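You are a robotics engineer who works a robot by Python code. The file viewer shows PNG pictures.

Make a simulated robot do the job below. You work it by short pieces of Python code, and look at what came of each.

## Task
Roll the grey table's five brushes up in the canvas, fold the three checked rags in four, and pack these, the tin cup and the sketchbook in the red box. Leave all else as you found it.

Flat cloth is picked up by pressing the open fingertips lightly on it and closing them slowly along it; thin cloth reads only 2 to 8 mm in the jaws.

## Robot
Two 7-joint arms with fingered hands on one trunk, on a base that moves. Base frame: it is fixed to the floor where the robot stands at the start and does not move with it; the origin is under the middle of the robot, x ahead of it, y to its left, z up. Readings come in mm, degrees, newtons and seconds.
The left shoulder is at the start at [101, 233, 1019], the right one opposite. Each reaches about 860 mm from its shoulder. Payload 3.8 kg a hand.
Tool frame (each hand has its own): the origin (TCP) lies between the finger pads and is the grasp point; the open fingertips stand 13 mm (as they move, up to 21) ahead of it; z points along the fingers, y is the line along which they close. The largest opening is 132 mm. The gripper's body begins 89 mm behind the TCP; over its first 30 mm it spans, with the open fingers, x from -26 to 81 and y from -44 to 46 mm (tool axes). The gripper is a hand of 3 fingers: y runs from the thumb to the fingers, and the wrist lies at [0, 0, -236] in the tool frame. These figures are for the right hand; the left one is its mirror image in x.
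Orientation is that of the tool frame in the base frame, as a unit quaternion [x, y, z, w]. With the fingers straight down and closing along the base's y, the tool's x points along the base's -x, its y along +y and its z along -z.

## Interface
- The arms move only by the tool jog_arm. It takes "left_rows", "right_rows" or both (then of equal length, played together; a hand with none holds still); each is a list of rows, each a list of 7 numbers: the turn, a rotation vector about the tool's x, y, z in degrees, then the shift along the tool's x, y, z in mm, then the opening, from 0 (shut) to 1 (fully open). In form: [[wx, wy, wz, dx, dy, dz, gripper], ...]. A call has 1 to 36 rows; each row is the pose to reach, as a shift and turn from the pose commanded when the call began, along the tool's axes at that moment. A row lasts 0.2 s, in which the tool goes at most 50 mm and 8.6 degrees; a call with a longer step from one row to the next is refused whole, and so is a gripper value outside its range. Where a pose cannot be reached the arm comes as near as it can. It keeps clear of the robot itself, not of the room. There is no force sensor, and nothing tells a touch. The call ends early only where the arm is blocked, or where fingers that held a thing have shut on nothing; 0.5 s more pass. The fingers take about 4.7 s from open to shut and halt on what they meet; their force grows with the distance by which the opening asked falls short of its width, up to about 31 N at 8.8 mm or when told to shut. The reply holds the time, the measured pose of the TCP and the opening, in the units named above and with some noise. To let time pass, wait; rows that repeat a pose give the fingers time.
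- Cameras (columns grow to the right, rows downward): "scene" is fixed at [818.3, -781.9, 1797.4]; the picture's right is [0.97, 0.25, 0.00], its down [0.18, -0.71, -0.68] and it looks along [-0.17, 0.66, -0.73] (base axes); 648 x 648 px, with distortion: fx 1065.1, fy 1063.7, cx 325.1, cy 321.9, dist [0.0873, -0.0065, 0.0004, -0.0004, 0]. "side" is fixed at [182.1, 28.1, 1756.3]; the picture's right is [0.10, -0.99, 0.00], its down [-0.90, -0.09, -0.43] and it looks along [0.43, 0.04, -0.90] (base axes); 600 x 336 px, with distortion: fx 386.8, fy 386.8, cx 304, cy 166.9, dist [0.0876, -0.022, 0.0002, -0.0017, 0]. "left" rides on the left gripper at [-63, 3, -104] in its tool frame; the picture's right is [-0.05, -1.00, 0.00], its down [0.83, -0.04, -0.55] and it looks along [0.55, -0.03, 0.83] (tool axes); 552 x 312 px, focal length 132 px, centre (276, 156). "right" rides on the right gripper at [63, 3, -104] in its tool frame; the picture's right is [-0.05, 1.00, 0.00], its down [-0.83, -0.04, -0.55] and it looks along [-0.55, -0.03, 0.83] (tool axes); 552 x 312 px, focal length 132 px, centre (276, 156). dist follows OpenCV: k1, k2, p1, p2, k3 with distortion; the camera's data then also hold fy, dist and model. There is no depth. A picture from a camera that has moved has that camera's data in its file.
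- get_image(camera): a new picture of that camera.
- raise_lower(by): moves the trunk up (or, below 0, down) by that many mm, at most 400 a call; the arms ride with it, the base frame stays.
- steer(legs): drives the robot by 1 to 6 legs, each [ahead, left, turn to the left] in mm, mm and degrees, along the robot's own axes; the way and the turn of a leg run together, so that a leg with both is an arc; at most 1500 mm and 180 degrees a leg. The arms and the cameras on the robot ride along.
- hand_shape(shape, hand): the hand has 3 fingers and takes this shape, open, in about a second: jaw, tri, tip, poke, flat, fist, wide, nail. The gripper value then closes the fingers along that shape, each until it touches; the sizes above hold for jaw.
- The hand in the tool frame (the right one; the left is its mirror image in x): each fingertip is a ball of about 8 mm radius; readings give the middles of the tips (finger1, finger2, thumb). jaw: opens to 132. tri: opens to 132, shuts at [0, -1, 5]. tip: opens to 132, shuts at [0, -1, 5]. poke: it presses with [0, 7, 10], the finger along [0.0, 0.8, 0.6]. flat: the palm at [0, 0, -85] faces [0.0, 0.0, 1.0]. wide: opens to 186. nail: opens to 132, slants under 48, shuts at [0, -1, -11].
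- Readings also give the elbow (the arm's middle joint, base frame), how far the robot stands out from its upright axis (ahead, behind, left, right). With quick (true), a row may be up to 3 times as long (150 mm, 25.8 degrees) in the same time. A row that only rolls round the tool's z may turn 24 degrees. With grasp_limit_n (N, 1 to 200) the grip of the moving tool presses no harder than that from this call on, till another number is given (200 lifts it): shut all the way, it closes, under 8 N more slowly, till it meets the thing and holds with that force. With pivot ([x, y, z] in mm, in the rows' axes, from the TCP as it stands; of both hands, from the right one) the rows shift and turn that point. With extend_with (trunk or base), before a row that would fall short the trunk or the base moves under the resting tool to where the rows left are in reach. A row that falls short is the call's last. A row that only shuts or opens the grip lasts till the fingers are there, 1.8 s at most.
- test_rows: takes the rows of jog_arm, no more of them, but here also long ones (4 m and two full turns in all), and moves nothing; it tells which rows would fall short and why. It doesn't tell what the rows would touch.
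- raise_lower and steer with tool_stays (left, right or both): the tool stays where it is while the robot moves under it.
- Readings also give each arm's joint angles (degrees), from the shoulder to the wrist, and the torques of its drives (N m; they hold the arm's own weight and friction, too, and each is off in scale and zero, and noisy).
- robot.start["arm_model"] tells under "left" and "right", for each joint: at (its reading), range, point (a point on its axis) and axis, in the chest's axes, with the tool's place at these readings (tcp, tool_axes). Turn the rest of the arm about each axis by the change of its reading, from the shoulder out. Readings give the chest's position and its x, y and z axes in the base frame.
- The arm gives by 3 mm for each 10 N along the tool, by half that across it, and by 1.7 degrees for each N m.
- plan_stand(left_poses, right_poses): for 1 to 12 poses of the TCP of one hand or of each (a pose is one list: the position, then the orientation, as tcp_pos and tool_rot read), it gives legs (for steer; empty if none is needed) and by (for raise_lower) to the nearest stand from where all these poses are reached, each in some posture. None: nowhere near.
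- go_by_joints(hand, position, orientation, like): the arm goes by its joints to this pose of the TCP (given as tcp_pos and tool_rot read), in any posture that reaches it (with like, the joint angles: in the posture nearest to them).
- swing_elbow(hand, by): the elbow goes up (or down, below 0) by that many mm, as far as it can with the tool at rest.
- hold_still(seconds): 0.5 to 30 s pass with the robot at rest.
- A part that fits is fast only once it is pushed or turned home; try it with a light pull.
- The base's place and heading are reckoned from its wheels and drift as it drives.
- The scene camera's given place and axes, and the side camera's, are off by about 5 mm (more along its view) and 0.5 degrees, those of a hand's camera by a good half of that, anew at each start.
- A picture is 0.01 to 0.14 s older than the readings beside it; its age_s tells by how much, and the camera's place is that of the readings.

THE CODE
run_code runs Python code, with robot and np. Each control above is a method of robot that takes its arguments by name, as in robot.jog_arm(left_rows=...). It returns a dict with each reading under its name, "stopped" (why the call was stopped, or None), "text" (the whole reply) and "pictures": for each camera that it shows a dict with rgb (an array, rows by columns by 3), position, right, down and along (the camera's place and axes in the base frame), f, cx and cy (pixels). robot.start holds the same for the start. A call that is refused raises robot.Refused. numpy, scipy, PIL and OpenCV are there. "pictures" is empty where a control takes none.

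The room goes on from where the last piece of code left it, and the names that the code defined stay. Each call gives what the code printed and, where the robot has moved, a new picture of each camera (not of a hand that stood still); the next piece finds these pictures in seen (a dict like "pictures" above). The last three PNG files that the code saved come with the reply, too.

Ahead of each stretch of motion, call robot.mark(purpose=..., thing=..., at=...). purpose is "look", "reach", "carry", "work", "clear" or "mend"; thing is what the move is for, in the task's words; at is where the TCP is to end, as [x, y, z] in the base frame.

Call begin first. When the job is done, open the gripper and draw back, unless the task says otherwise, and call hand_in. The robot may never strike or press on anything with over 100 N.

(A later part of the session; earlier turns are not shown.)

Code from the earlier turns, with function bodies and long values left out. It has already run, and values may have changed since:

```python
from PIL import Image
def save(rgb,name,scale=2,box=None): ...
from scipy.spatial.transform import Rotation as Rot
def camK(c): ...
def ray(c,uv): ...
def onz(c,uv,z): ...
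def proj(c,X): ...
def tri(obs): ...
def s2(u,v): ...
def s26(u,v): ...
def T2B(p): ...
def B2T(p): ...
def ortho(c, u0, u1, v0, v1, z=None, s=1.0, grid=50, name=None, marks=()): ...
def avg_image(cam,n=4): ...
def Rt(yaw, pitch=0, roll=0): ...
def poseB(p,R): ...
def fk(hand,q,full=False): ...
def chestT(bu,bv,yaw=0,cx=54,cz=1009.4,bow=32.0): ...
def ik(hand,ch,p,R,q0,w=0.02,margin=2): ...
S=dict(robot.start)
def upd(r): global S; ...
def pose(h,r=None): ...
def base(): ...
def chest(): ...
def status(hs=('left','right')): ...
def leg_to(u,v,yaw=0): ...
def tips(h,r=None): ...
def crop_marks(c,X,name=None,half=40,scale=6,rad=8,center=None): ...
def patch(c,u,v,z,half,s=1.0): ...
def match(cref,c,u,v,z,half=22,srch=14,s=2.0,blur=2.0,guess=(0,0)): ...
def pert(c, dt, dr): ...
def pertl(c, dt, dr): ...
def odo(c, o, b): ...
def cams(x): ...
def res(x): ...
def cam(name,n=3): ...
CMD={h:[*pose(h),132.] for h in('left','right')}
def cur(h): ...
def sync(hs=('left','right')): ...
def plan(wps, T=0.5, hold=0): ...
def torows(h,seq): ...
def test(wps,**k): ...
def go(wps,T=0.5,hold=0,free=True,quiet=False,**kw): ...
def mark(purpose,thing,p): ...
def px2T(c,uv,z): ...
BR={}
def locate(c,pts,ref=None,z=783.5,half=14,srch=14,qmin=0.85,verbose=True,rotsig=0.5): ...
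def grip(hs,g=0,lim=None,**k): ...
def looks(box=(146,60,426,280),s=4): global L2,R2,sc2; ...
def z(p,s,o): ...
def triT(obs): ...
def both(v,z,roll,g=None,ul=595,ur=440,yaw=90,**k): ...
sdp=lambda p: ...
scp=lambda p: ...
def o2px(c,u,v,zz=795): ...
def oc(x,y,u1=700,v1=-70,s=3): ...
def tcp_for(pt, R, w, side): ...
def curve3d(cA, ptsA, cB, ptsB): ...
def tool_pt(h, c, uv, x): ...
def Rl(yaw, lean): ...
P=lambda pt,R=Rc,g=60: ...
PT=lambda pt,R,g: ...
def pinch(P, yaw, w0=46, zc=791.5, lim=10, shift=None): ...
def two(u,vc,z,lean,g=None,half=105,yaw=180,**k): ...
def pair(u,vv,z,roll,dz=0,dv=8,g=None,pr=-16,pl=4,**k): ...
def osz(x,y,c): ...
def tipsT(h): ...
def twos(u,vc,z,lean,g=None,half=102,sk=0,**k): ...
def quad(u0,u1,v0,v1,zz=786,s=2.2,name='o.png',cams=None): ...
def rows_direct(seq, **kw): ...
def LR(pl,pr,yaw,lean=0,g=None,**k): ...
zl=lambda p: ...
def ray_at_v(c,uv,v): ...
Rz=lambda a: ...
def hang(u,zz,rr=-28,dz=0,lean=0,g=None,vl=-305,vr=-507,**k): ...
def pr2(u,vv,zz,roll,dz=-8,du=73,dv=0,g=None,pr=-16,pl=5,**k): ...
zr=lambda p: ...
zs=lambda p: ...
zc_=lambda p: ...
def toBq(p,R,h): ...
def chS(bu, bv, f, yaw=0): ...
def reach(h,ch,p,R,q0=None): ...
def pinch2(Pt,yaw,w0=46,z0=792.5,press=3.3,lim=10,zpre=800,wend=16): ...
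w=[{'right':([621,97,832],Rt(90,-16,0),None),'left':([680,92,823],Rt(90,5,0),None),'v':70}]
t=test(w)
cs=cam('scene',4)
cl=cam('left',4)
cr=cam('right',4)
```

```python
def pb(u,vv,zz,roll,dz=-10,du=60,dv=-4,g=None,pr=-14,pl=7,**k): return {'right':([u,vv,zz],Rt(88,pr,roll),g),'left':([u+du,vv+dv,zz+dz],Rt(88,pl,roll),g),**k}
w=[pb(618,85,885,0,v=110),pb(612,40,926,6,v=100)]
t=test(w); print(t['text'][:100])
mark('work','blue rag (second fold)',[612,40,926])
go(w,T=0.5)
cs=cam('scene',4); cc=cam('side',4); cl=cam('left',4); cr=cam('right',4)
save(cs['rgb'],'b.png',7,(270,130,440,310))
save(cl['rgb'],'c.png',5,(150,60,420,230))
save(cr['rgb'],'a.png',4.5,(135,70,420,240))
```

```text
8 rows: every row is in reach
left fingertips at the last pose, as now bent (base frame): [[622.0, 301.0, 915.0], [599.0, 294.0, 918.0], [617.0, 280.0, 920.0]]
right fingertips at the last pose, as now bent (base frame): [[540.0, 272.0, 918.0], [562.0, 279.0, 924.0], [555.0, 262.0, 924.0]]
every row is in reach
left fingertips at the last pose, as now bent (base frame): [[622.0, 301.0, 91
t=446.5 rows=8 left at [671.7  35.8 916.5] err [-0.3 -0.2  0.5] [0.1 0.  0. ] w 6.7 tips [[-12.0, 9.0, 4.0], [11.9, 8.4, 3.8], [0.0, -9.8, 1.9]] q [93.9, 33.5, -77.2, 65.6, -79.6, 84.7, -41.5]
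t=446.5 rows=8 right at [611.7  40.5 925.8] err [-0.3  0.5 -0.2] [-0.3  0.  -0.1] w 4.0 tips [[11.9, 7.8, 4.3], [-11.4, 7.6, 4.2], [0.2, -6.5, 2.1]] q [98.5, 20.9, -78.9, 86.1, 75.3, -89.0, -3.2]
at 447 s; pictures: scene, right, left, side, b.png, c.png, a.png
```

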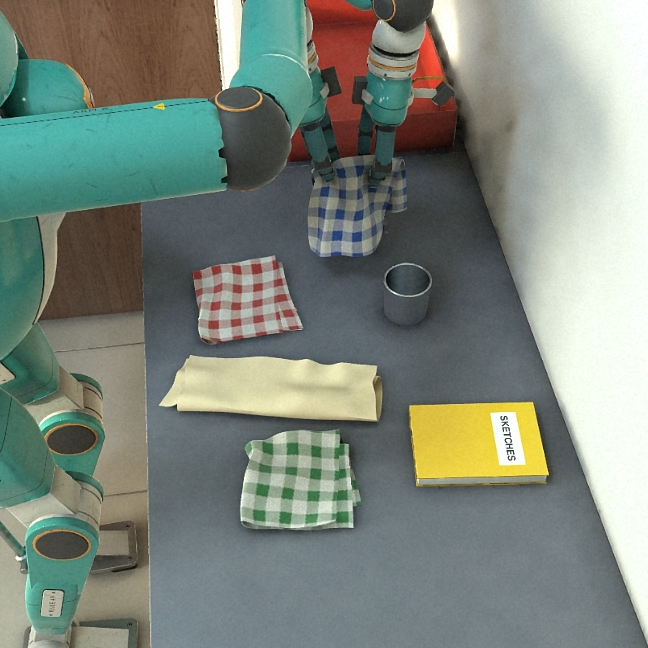

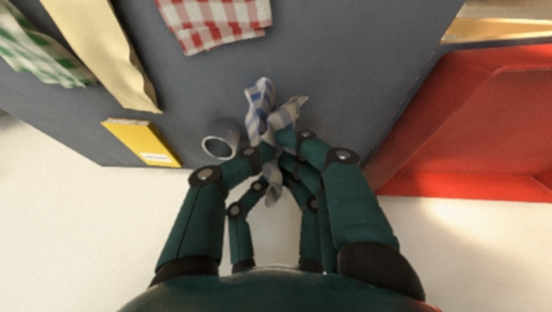

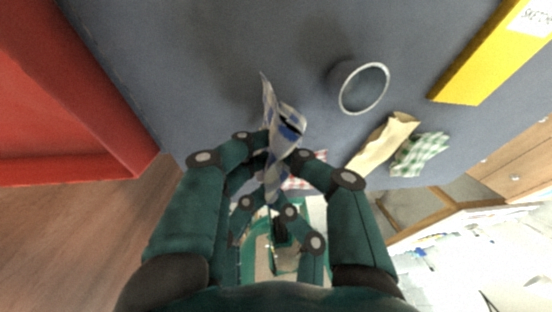

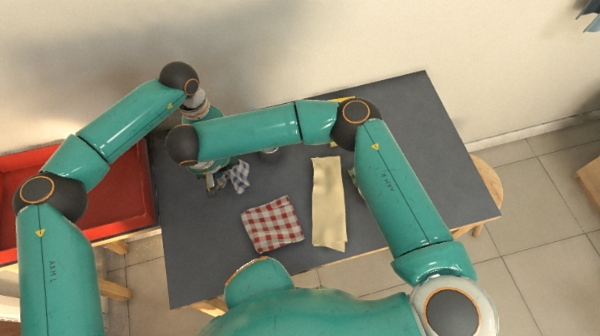

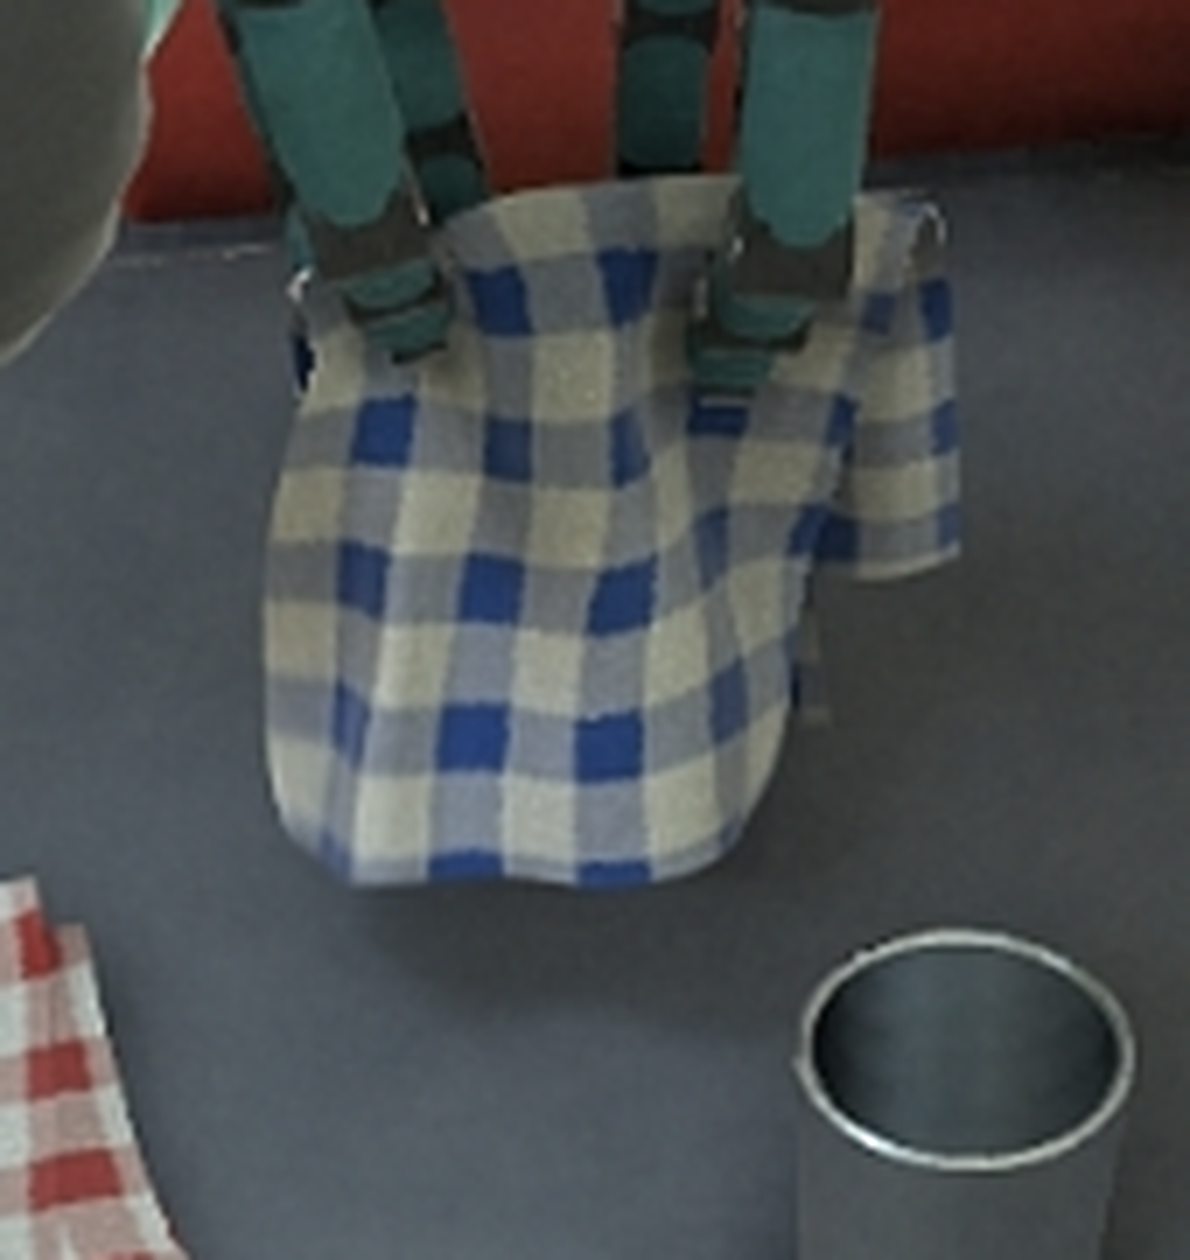

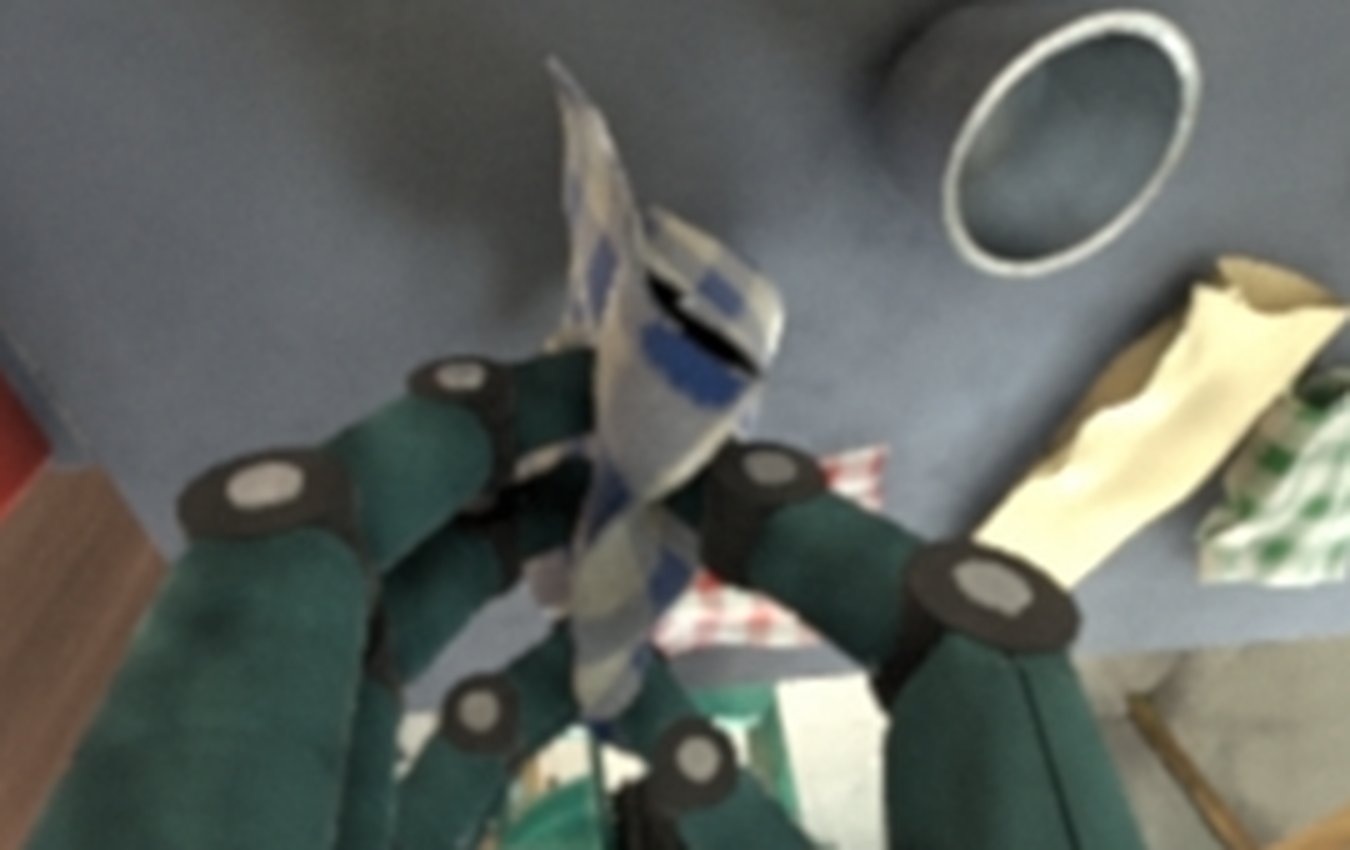

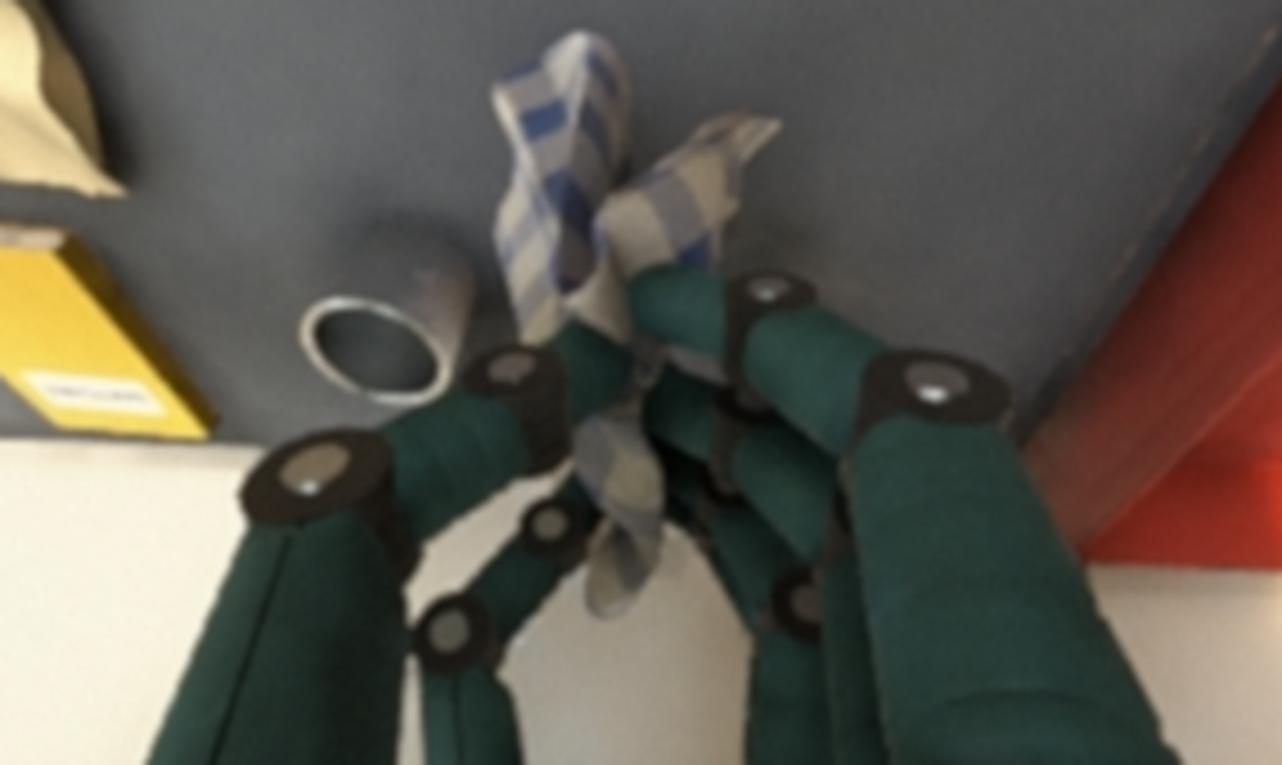

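```python
print('A',triT([(cs,(406.9,208.6)),(cl,(260.4,72))]))
print('B',triT([(cs,(388.3,232.9)),(cl,(260,129))]))
print('C',triT([(cs,(384,230)),(cl,(281,101.6))]))
print('C2',triT([(cs,(374,251)),(cl,(306,122))]))
print('D',triT([(cs,(320.3,256.4)),(cr,(245,90))]))
print('D2',triT([(cs,(310,246)),(cr,(264,77))]))
for zz in (800,820,840,860): print(zz,px2T(cr,(308.3,97.1),zz), px2T(cl,(281,101.6),zz))
save(cc['rgb'],'a.png',12,(185,135,275,215))
```

```text
A (array([721.4,  45. , 844.7]), [0.4, 0.4])
B (array([673.6,  35.4, 836.6]), [26.3, 26.3])
C (array([686.1,  19.8, 832.8]), [0.2, 0.2])
C2 (array([661.7, -19.6, 836.4]), [4.5, 4.5])
D (array([595.6, -10.5, 824.6]), [0.2, 0.2])
D2 (array([584.2,  17.5, 818.6]), [1.1, 1.1])
800 [620.8  79.6 800. ] [674.9  15.1 800. ]
820 [611.9  77.3 820. ] [681.6  18.  820. ]
840 [602.9  75.  840. ] [688.4  21.  840. ]
860 [594.   72.7 860. ] [695.1  23.9 860. ]
at 447 s; pictures: a.png
```

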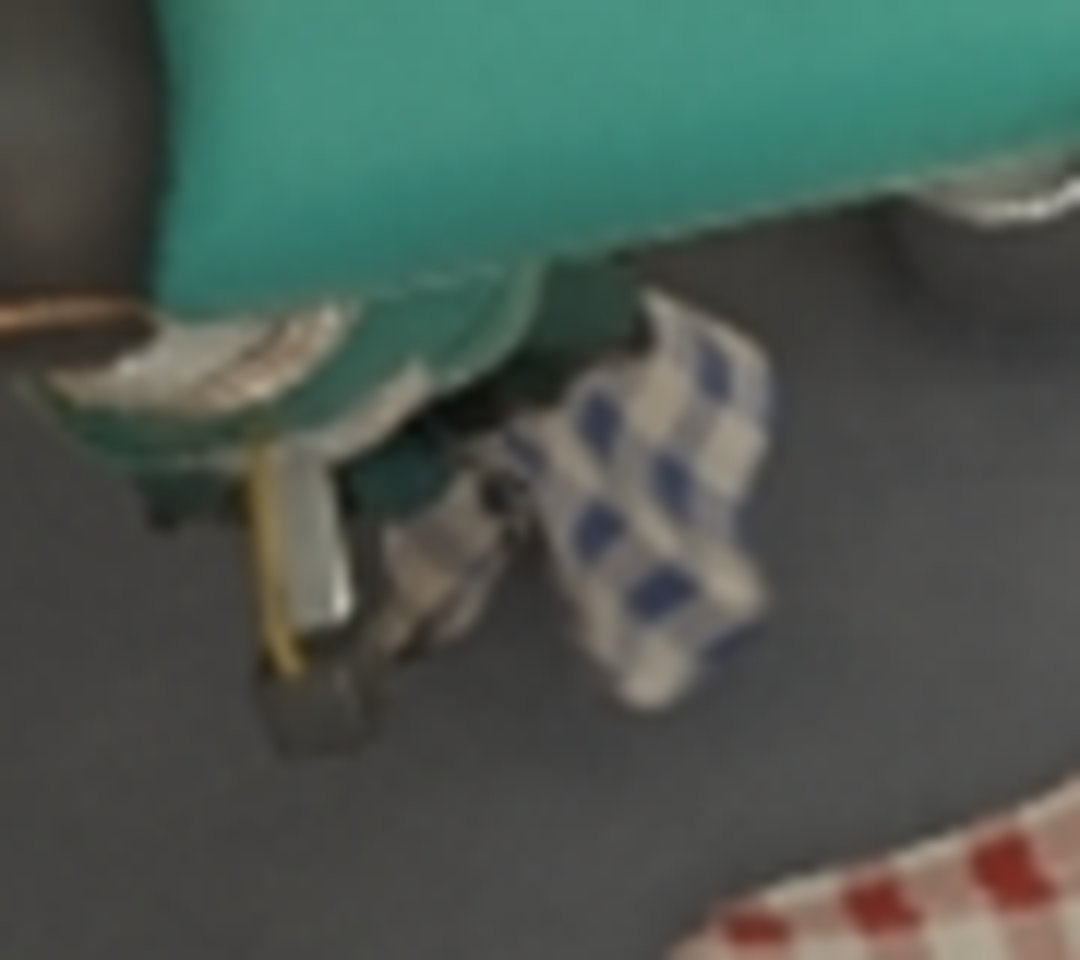

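```python
w=[pb(612,30,901,16,v=60),pb(612,72,885,20,v=80),pb(611,102,866,20,v=80),pb(610,143,828,17,dz=-8,v=85),pb(610,165,808,13,dz=-6,v=60)]
t=test(w); print(t['text'][:300])
if 'every row' in t['text']:
    mark('work','blue rag (second fold)',[610,165,808])
    go(w,T=0.4)
    cs=cam('scene',4); cc=cam('side',4); cl=cam('left',4); cr=cam('right',4)
    save(cs['rgb'],'b.png',7,(270,110,440,290))
    quad(520,800,-20,260,s=2)
```

```text
16 rows: every row is in reach
left fingertips at the last pose, as now bent (base frame): [[574.0, 415.0, 800.0], [551.0, 407.0, 802.0], [569.0, 396.0, 807.0]]
right fingertips at the last pose, as now bent (base frame): [[492.0, 386.0, 799.0], [514.0, 394.0, 806.0], [507.0, 377.0, 808.0]]
every row is in reach
left fingertips at the last pose, as now bent (base frame): [[574.0, 415.0, 800.0], [551.0, 407.0, 802.0], [569.0, 396.0, 807.0]]
right fingertips at the last pose, as now bent (base frame): [[492.0, 386.0, 799.0], [514.0, 394.0, 806.0], [507.0, 377.0, 808.0]]
t=451.3 rows=15 left at [670.7 161.  801.8] err [ 0.7 -0.  -0.2] [ 0.2 -0.1  0.1] w 7.0 tips [[-12.0, 9.0, 4.0], [11.9, 8.4, 3.8], [0.0, -9.8, 1.9]] q [76.5, 46.0, -75.3, 67.8, -81.1, 72.9, -58.8]
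t=451.3 rows=15 right at [610.2 165.8 808.4] err [0.2 0.8 0.4] [ 0.2 -0.2 -0.3] w 4.0 tips [[11.9, 7.8, 4.3], [-11.4, 7.6, 4.2], [0.2, -6.5, 2.1]] q [98.0, -22.2, -94.5, 22.0, 81.9, -78.0, -22.1]
at 451 s; pictures: scene, right, left, side, b.png, o.png
```

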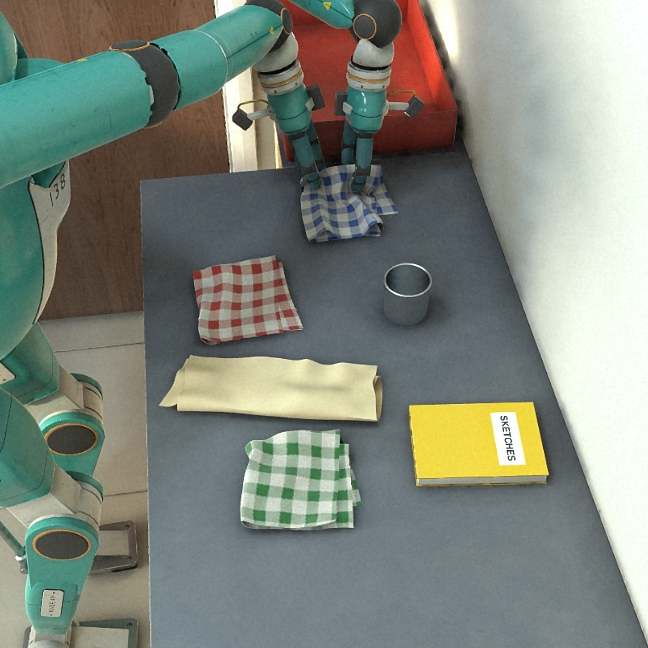

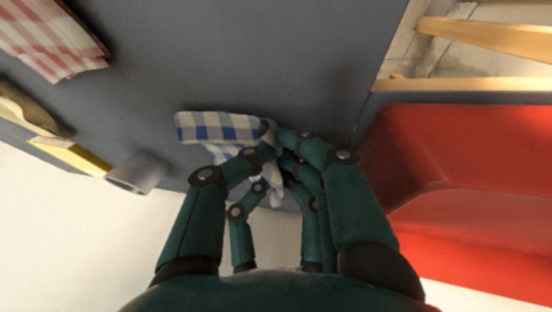

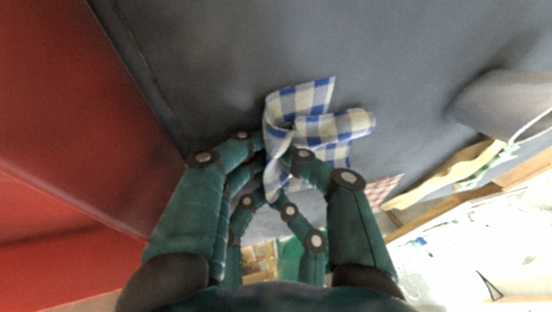

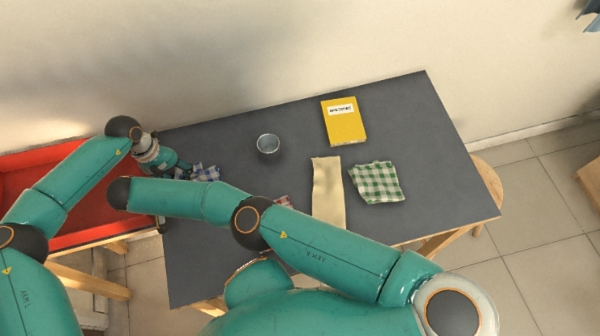

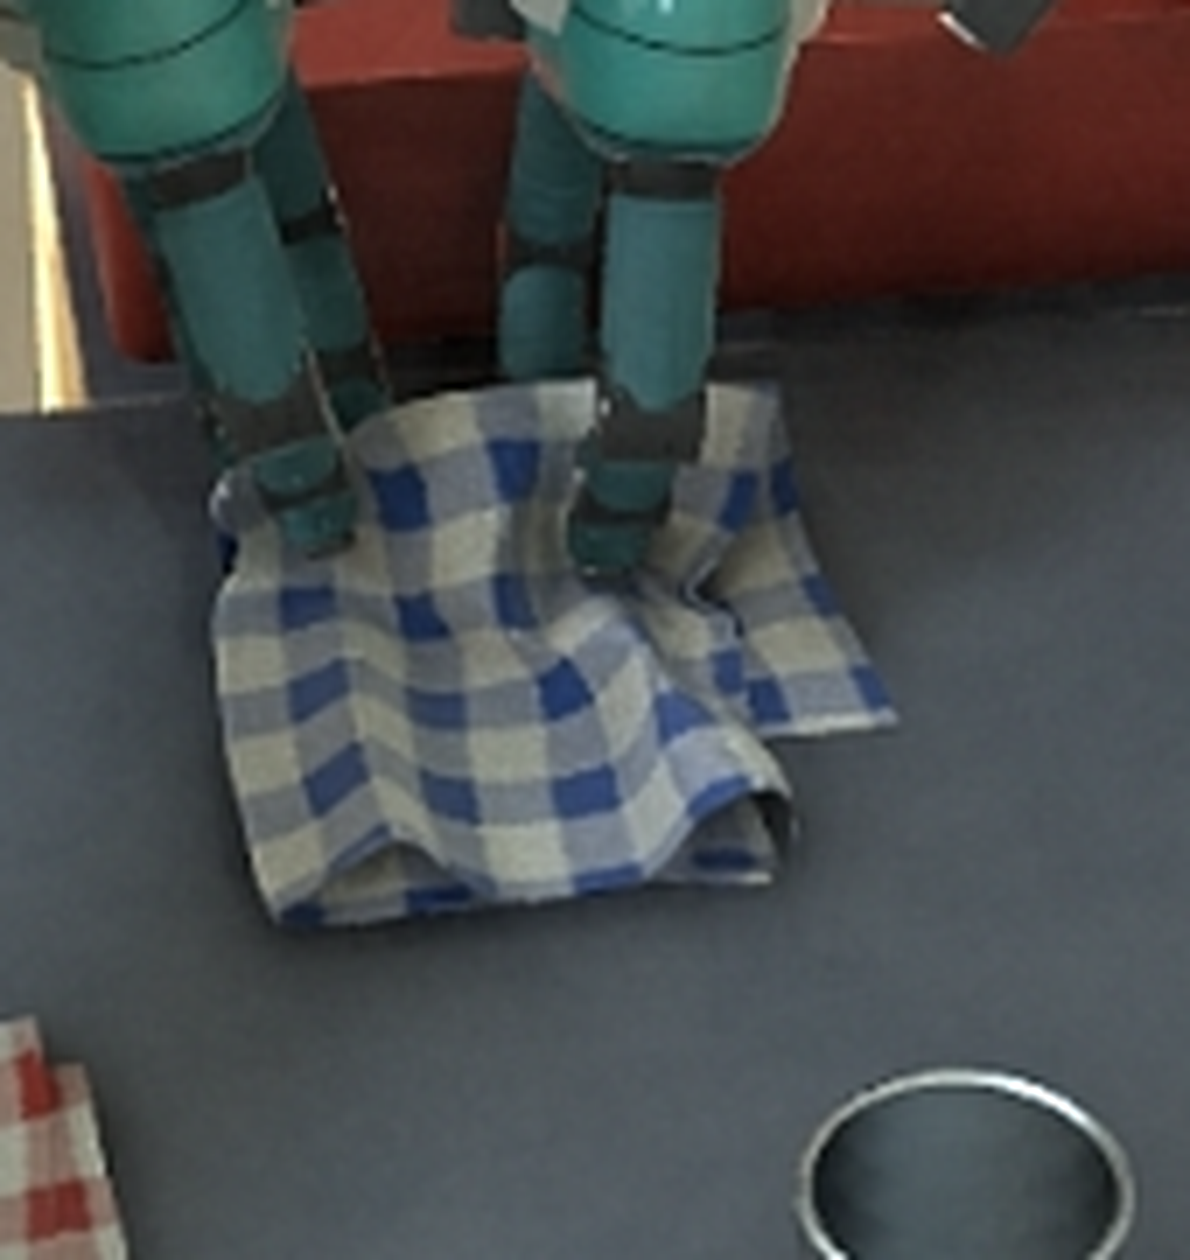

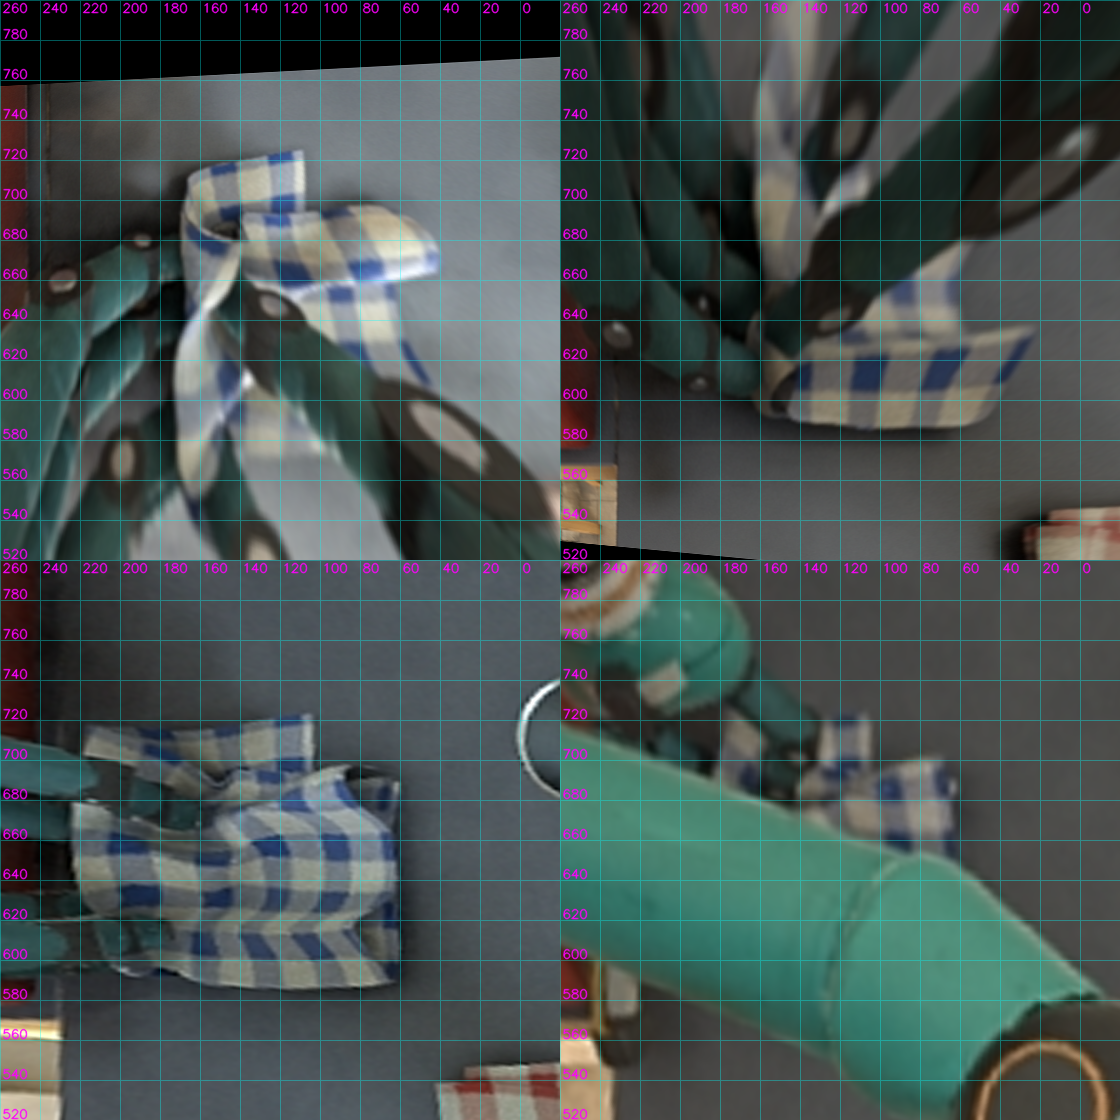

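```python
for h in ('left','right'): CMD[h][2]=S[h+'_grip_width']
w=[pb(610,165,808,6,dz=-5,g=22,t=0.65),pb(610,190,813,-10,dz=-4,g=24,v=50),pb(610,196,824,-12,dz=-2,g=26,v=50),
   {'right':([590,170,880],Rt(88,-12,-6),34),'left':([680,192,885],Rt(88,7,-6),34),'v':130}]
t=test(w); print(t['text'][:300])
if 'every row' in t['text']:
    mark('clear','blue rag (second fold)',[590,170,880])
    go(w,T=0.25)
    cs=cam('scene',4); cc=cam('side',4); cl=cam('left',4); cr=cam('right',4)
    save(cs['rgb'],'b.png',7,(270,110,440,290))
    quad(520,800,-20,260,s=2)
```

```text
12 rows: every row is in reach
left fingertips at the last pose, as now bent (base frame): [[571.0, 450.0, 886.0], [548.0, 441.0, 888.0], [566.0, 428.0, 887.0]]
right fingertips at the last pose, as now bent (base frame): [[470.0, 385.0, 875.0], [493.0, 392.0, 879.0], [486.0, 375.0, 877.0]]
every row is in reach
left fingertips at the last pose, as now bent (base frame): [[571.0, 450.0, 886.0], [548.0, 441.0, 888.0], [566.0, 428.0, 887.0]]
right fingertips at the last pose, as now bent (base frame): [[470.0, 385.0, 875.0], [493.0, 392.0, 879.0], [486.0, 375.0, 877.0]]
t=454.0 rows=11 left at [679.8 191.7 884.8] err [-0.2 -0.3 -0.2] [-0.1 -0.2 -0. ] w 33.6 tips [[-11.9, 25.1, 5.0], [11.8, 24.9, 5.0], [-0.1, -26.8, 4.7]] q [89.4, 45.6, -81.3, 69.8, -86.6, 88.2, -48.8]
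t=454.0 rows=11 right at [590.2 170.1 880.3] err [0.2 0.1 0.3] [ 0.3 -0.   0. ] w 33.2 tips [[12.0, 25.2, 5.9], [-11.8, 24.6, 4.5], [0.5, -26.2, 3.9]] q [102.2, 5.5, -87.1, 69.5, 81.8, -69.2, -0.3]
at 454 s; pictures: scene, right, left, side, b.png, o.png
```

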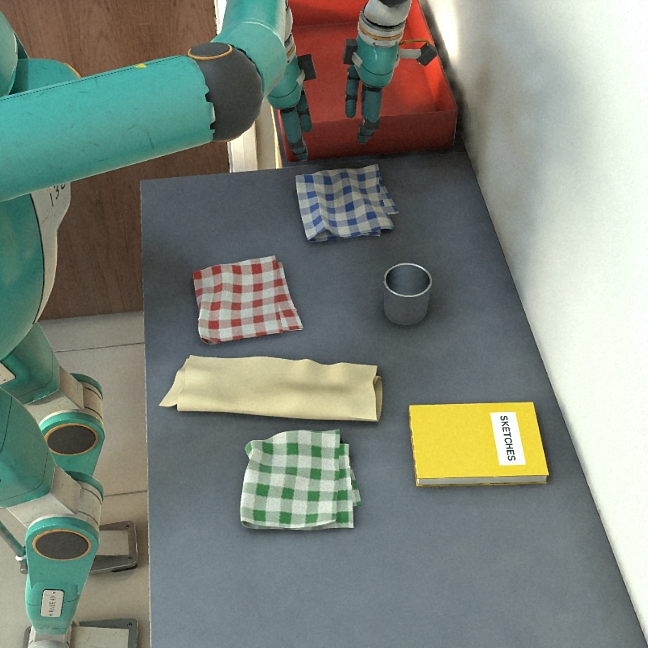

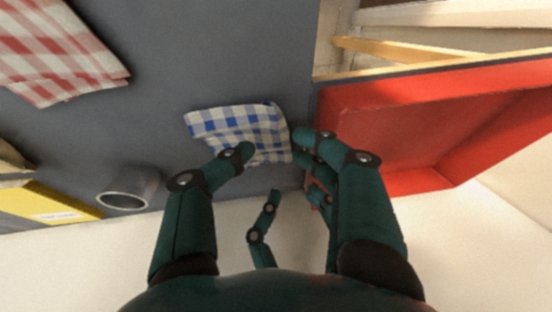

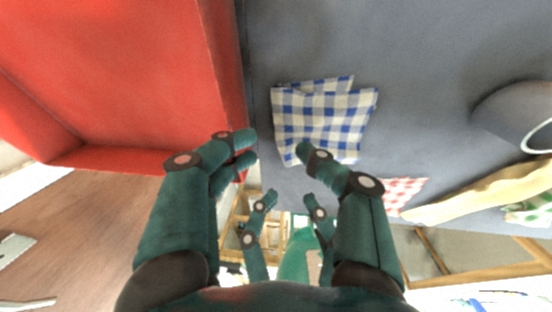

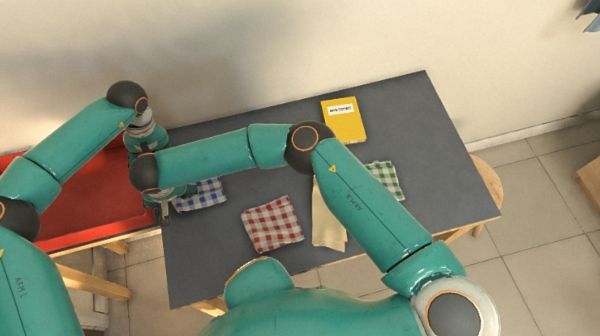

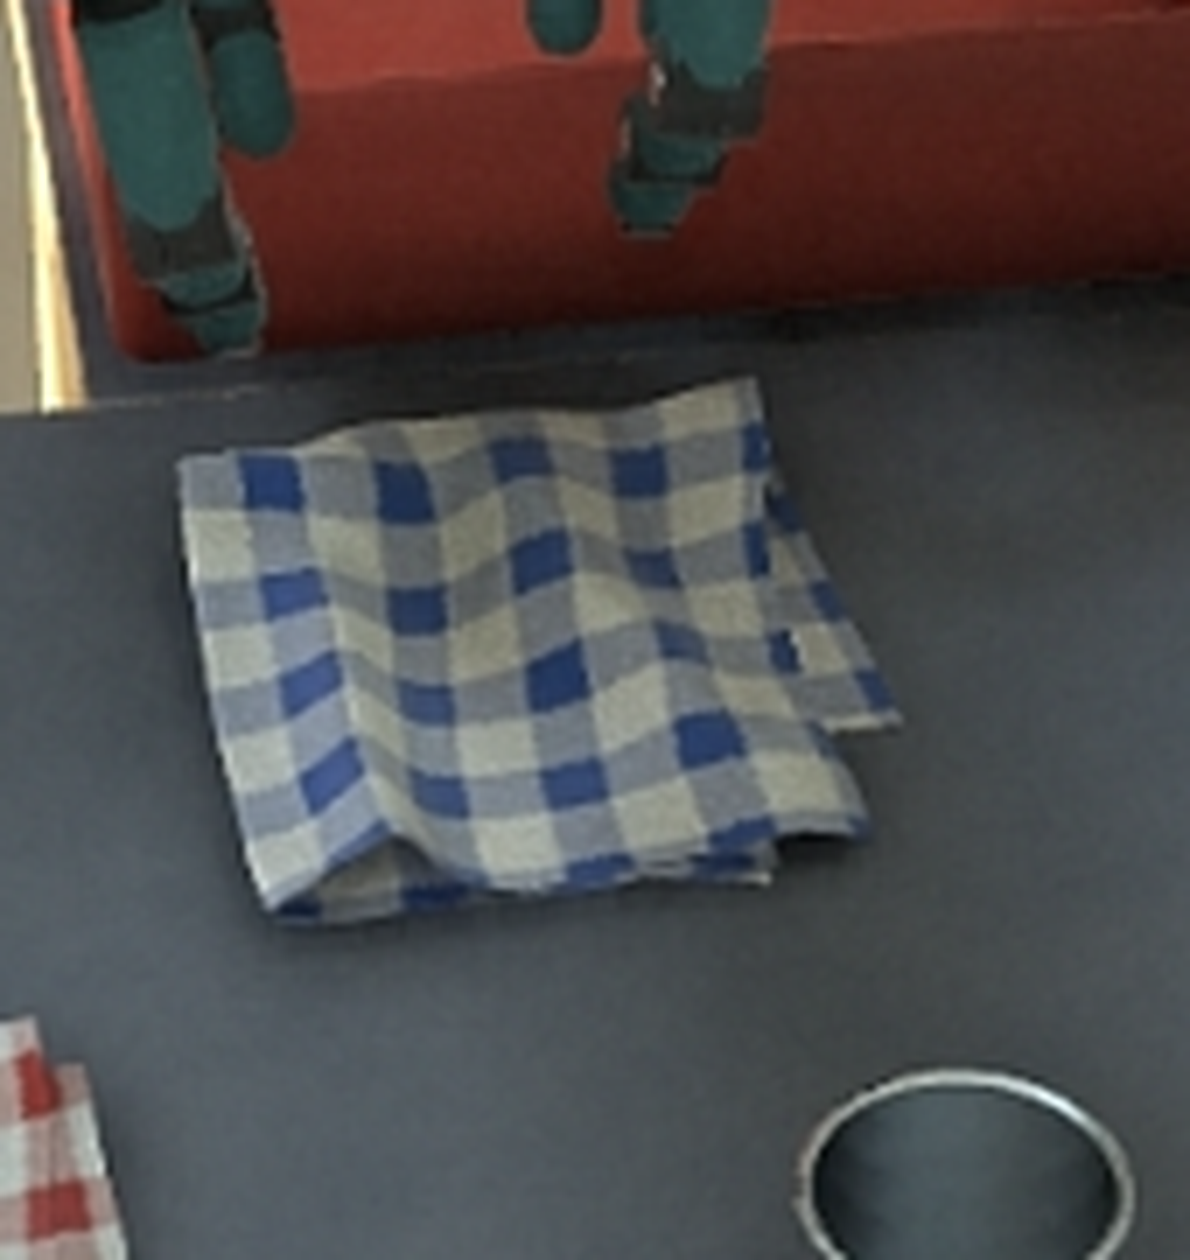

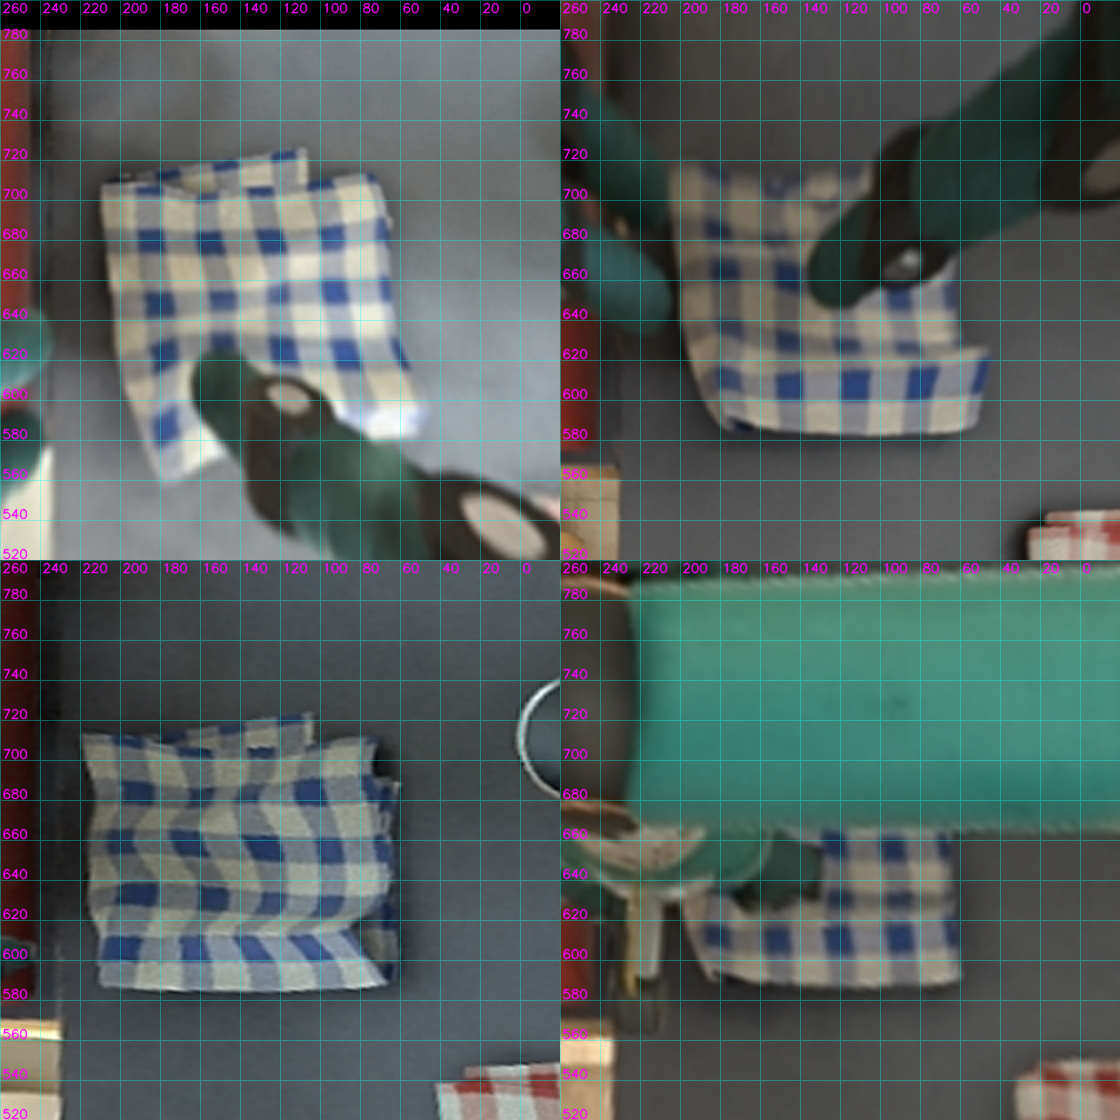

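```python
KP={'rollP':([515,-195,794],Rt(81)),'rollUp':([515,-195,900],Rt(90)),'rollB':([770,470,800],Rl(180,12)),'rollBup':([760,470,890],Rl(180,12)),
'blue':([650,135,793],Rt(135)),'red':([490,-42,793],Rt(100)),'redUp':([490,-42,930],Rt(100)),'green':([525,-342,793],Rt(85)),'ragB':([657,520,800],Rt(180)),
'cup':([700,-85,832],Rt(100)),'cupB':([778,295,837],Rt(135)),'book':([742,-317,795],Rt(85)),'bookT':([742,-317,795],Rt(85,-8)),'bookB':([667,330,800],Rt(180))}
for st in [(141,-80,-30,0),(141,-100,-35,0),(150,-70,-35,0),(141,-70,-25,0.4),(120,-80,-25,0.6),(141,-60,-15,0.8),(141,-11,0,1)]:
    ch=chS(st[0],st[1],st[3],st[2]); out=[]
    for k,(p,R) in KP.items():
        e,q=reach('left',ch,p,R,np.array([88,45,-80,70,-86,80,-30.]))
        out.append(f"{k}:{e:.0f}/e{q[3]:.0f}")
    print(st,' '.join(out))
```

```text
(141, -80, -30, 0) rollP:0/e108 rollUp:0/e114 rollB:0/e50 rollBup:0/e61 blue:0/e111 red:0/e134 redUp:0/e142 green:0/e73 ragB:0/e57 cup:0/e91 cupB:0/e70 book:19/e11 bookT:1/e14 bookB:0/e94
(141, -100, -35, 0) rollP:0/e116 rollUp:0/e123 rollB:0/e46 rollBup:0/e57 blue:0/e114 red:0/e139 redUp:18/e142 green:0/e84 ragB:0/e51 cup:0/e99 cupB:0/e71 book:0/e32 bookT:0/e48 bookB:0/e93
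(150, -70, -35, 0) rollP:0/e112 rollUp:0/e118 rollB:0/e59 rollBup:0/e68 blue:0/e116 red:0/e137 redUp:12/e142 green:0/e77 ragB:0/e64 cup:0/e98 cupB:0/e78 book:3/e12 bookT:0/e39 bookB:0/e99
(141, -70, -25, 0.4) rollP:0/e113 rollUp:0/e115 rollB:0/e62 rollBup:0/e67 blue:0/e118 red:0/e140 redUp:0/e141 green:0/e77 ragB:0/e67 cup:0/e96 cupB:0/e77 book:8/e11 bookT:0/e35 bookB:0/e101
(120, -80, -25, 0.6) rollP:0/e116 rollUp:0/e116 rollB:0/e56 rollBup:0/e59 blue:0/e117 red:0/e142 redUp:0/e140 green:0/e82 ragB:0/e61 cup:0/e96 cupB:0/e73 book:1/e13 bookT:0/e42 bookB:0/e98
(141, -60, -15, 0.8) rollP:0/e109 rollUp:0/e106 rollB:0/e67 rollBup:0/e68 blue:0/e118 red:0/e138 redUp:0/e133 green:0/e70 ragB:0/e73 cup:0/e91 cupB:0/e77 book:23/e11 bookT:4/e11 bookB:0/e104
(141, -11, 0, 1) rollP:0/e84 rollUp:0/e80 rollB:0/e69 rollBup:0/e68 blue:0/e105 red:0/e119 redUp:0/e112 green:11/e25 ragB:0/e79 cup:0/e64 cupB:0/e67 book:95/e11 bookT:77/e11 bookB:0/e100
at 454 s; pictures: none, as the robot has not moved
```

```python
cs=cam('scene',6); cc=cam('side',6)
print('toe',px2T(cs,(137,540),20),px2T(cs,(137,640),20))
print('knee',px2T(cs,(103,440),430),px2T(cs,(103,545),430))
print('hip',px2T(cs,(70,200),850),px2T(cs,(70,200),950))
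a=ortho(cs,360,680,-300,-100,z=797,s=3,grid=20); b=ortho(cc,360,680,-300,-100,z=797,s=3,grid=20)
Image.fromarray(np.hstack([a,b])).save('o.png')
save(cs['rgb'],'a.png',5,(145,335,400,440))
print(BR)
```

```text
toe [250.4 101.9  20. ] [ 248.1 -102.1   20. ]
knee [249.6  31.8 430. ] [ 251.1 -160.4  430. ]
hip [270.7 121.1 850. ] [291.3  -0.5 950. ]
{'orange': (array([407.8, 204.6, 787. ]), array([409.6,   9.1, 788. ])), 'white': (array([504.5, 201.3, 787. ]), array([503.9,   7.3, 788. ])), 'pink': (array([570.9, 190.7, 787. ]), array([567.1,  -5.7, 788. ])), 'purple': (array([432. , -41.4, 787. ]), array([630.6, -33.3, 788. ])), 'teal': (array([813.8, -37.5, 787. ]), array([ 763.5, -235.9,  788. ]))}
at 454 s; pictures: o.png, a.png
```

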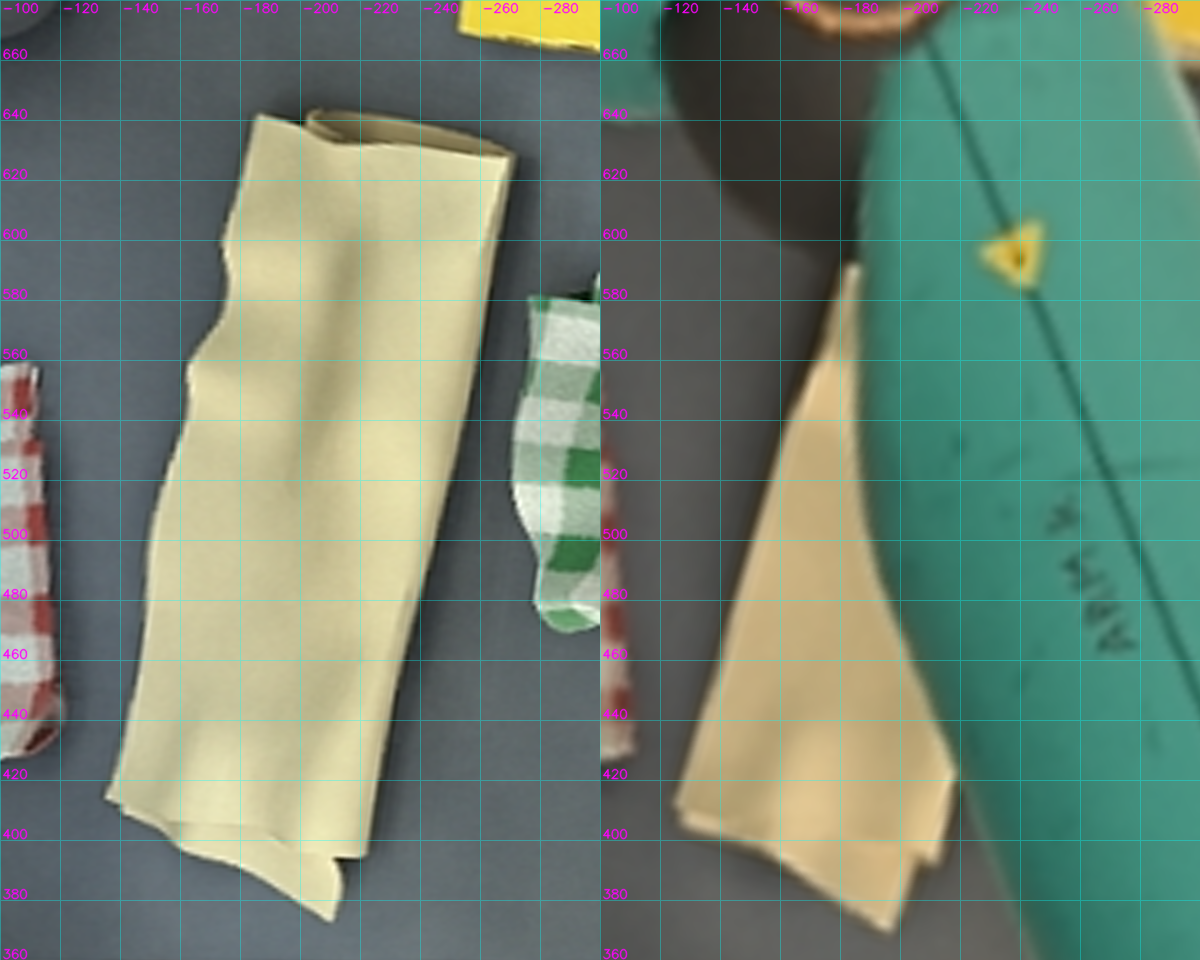

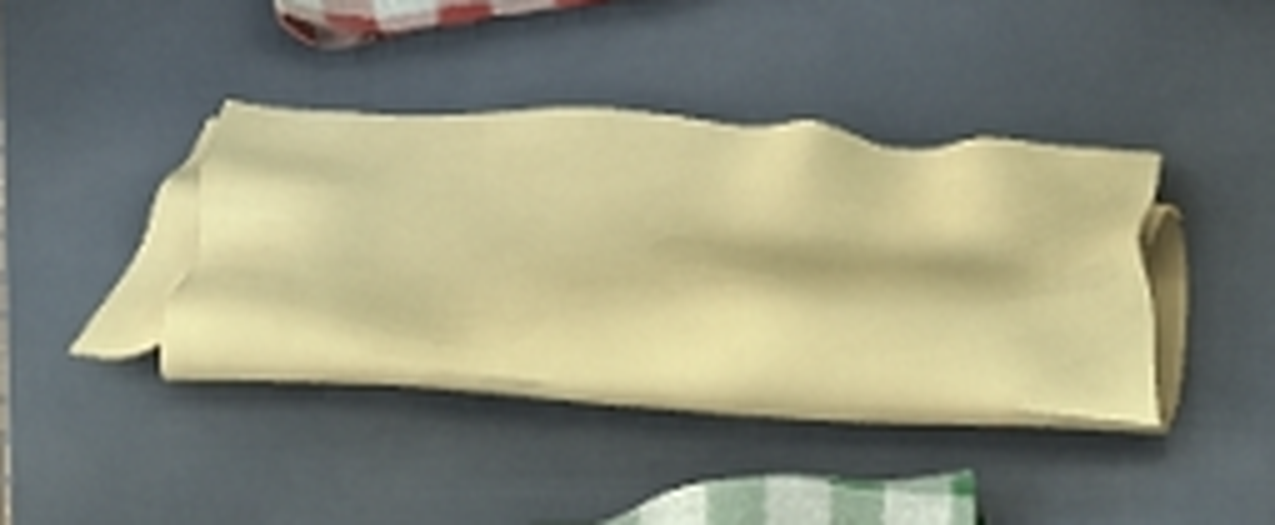

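```python
ST=(141,-100,-33)
def pre(p,yaw):
    # table pose now that becomes (p,yaw) after the drive to ST
    bu,bv,bh=base()
    d=Rot.from_euler('z',bh-ST[2],degrees=True).apply([p[0]-ST[0],p[1]-ST[1],0])
    return [bu+d[0],bv+d[1],p[2]],yaw+bh-ST[2]
pL,yL=pre([530,-195,880],80); print(pL,yL)
w=[{'right':([540,20,925],Rt(88,-6),40),'left':([640,190,895],Rt(96,4),56),'v':260},
   {'right':([490,-300,930],Rt(80),44),'left':(pL,Rt(yL),92),'v':260}]
t=test(w); print(t['text'][:300])
if 'every row' in t['text']:
    mark('reach','canvas roll',[520,-198,795])
    go(w,T=0.5)
    print(leg_to(*ST))
    upd(robot.steer(legs=[leg_to(*ST)])); print(S['stopped']); sync(); status()
    cs=cam('scene',4); cc=cam('side',4); cl=cam('left',4)
    a=ortho(cl,360,760,-420,-20,z=786,s=1.6,grid=20); b=ortho(cs,360,760,-420,-20,z=786,s=1.6,grid=20)
    Image.fromarray(np.hstack([a,b])).save('o.png')
```

```text
[np.float64(520.1224136560616), np.float64(116.398479990301), 880] 112.3
13 rows: every row is in reach
left fingertips at the last pose, as now bent (base frame): [[434.0, 333.0, 880.0], [417.0, 316.0, 880.0], [461.0, 288.0, 881.0]]
right fingertips at the last pose, as now bent (base frame): [[550.0, -70.0, 924.0], [573.0, -65.0, 925.0], [572.0, -118.0, 926.0]]
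every row is in reach
left fingertips at the last pose, as now bent (base frame): [[434.0, 333.0, 880.0], [417.0, 316.0, 880.0], [461.0, 288.0, 881.0]]
right fingertips at the last pose, as now bent (base frame): [[550.0, -70.0, 924.0], [573.0, -65.0, 925.0], [572.0, -118.0, 926.0]]
t=457.1 rows=13 left at [520.2 116.4 879.8] err [ 0.   0.  -0.2] [-0.1 -0.  -0.3] w 88.7 tips [[-11.5, 53.7, 4.4], [12.4, 54.2, 4.6], [0.2, -54.5, 3.4]] q [85.5, 56.2, -80.0, 118.2, -96.0, 79.3, 13.2]
t=457.1 rows=13 right at [ 489.2 -299.9  929.8] err [-0.8  0.1 -0.2] [-0.1  0.  -0.1] w 41.8 tips [[12.2, 30.0, 5.8], [-12.7, 29.2, 5.3], [0.4, -30.5, 4.0]] q [92.1, 87.8, -89.4, 129.1, 92.6, -72.0, -20.5]
[26.529011030986485, -86.02610889013238, -32.3]
None
t 459.2 base [143.2 -95.1 -32.5] chest [ 136.8  -91.2 1176.1] bow 9.6 [-472.0, 9.0]
left [ 536.8 -192.4  885.5] y [0.17, 0.98, -0.0] z [-0.0, -0.0, -1.0] w 88.9 q [85.5, 56.2, -80.0, 118.1, -96.0, 79.3, 13.1] tips [[-11.5, 53.7, 4.4], [12.4, 54.2, 4.6], [0.2, -54.5, 3.4]]
right [ 285.4 -526.4  930.7] y [0.67, 0.74, -0.0] z [-0.0, -0.0, -1.0] w 41.8 q [92.2, 87.7, -89.4, 129.0, 92.7, -72.1, -20.5] tips [[12.2, 30.0, 5.8], [-12.7, 29.2, 5.3], [0.4, -30.5, 4.0]]
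at 459 s; pictures: scene, right, left, side, o.png
```

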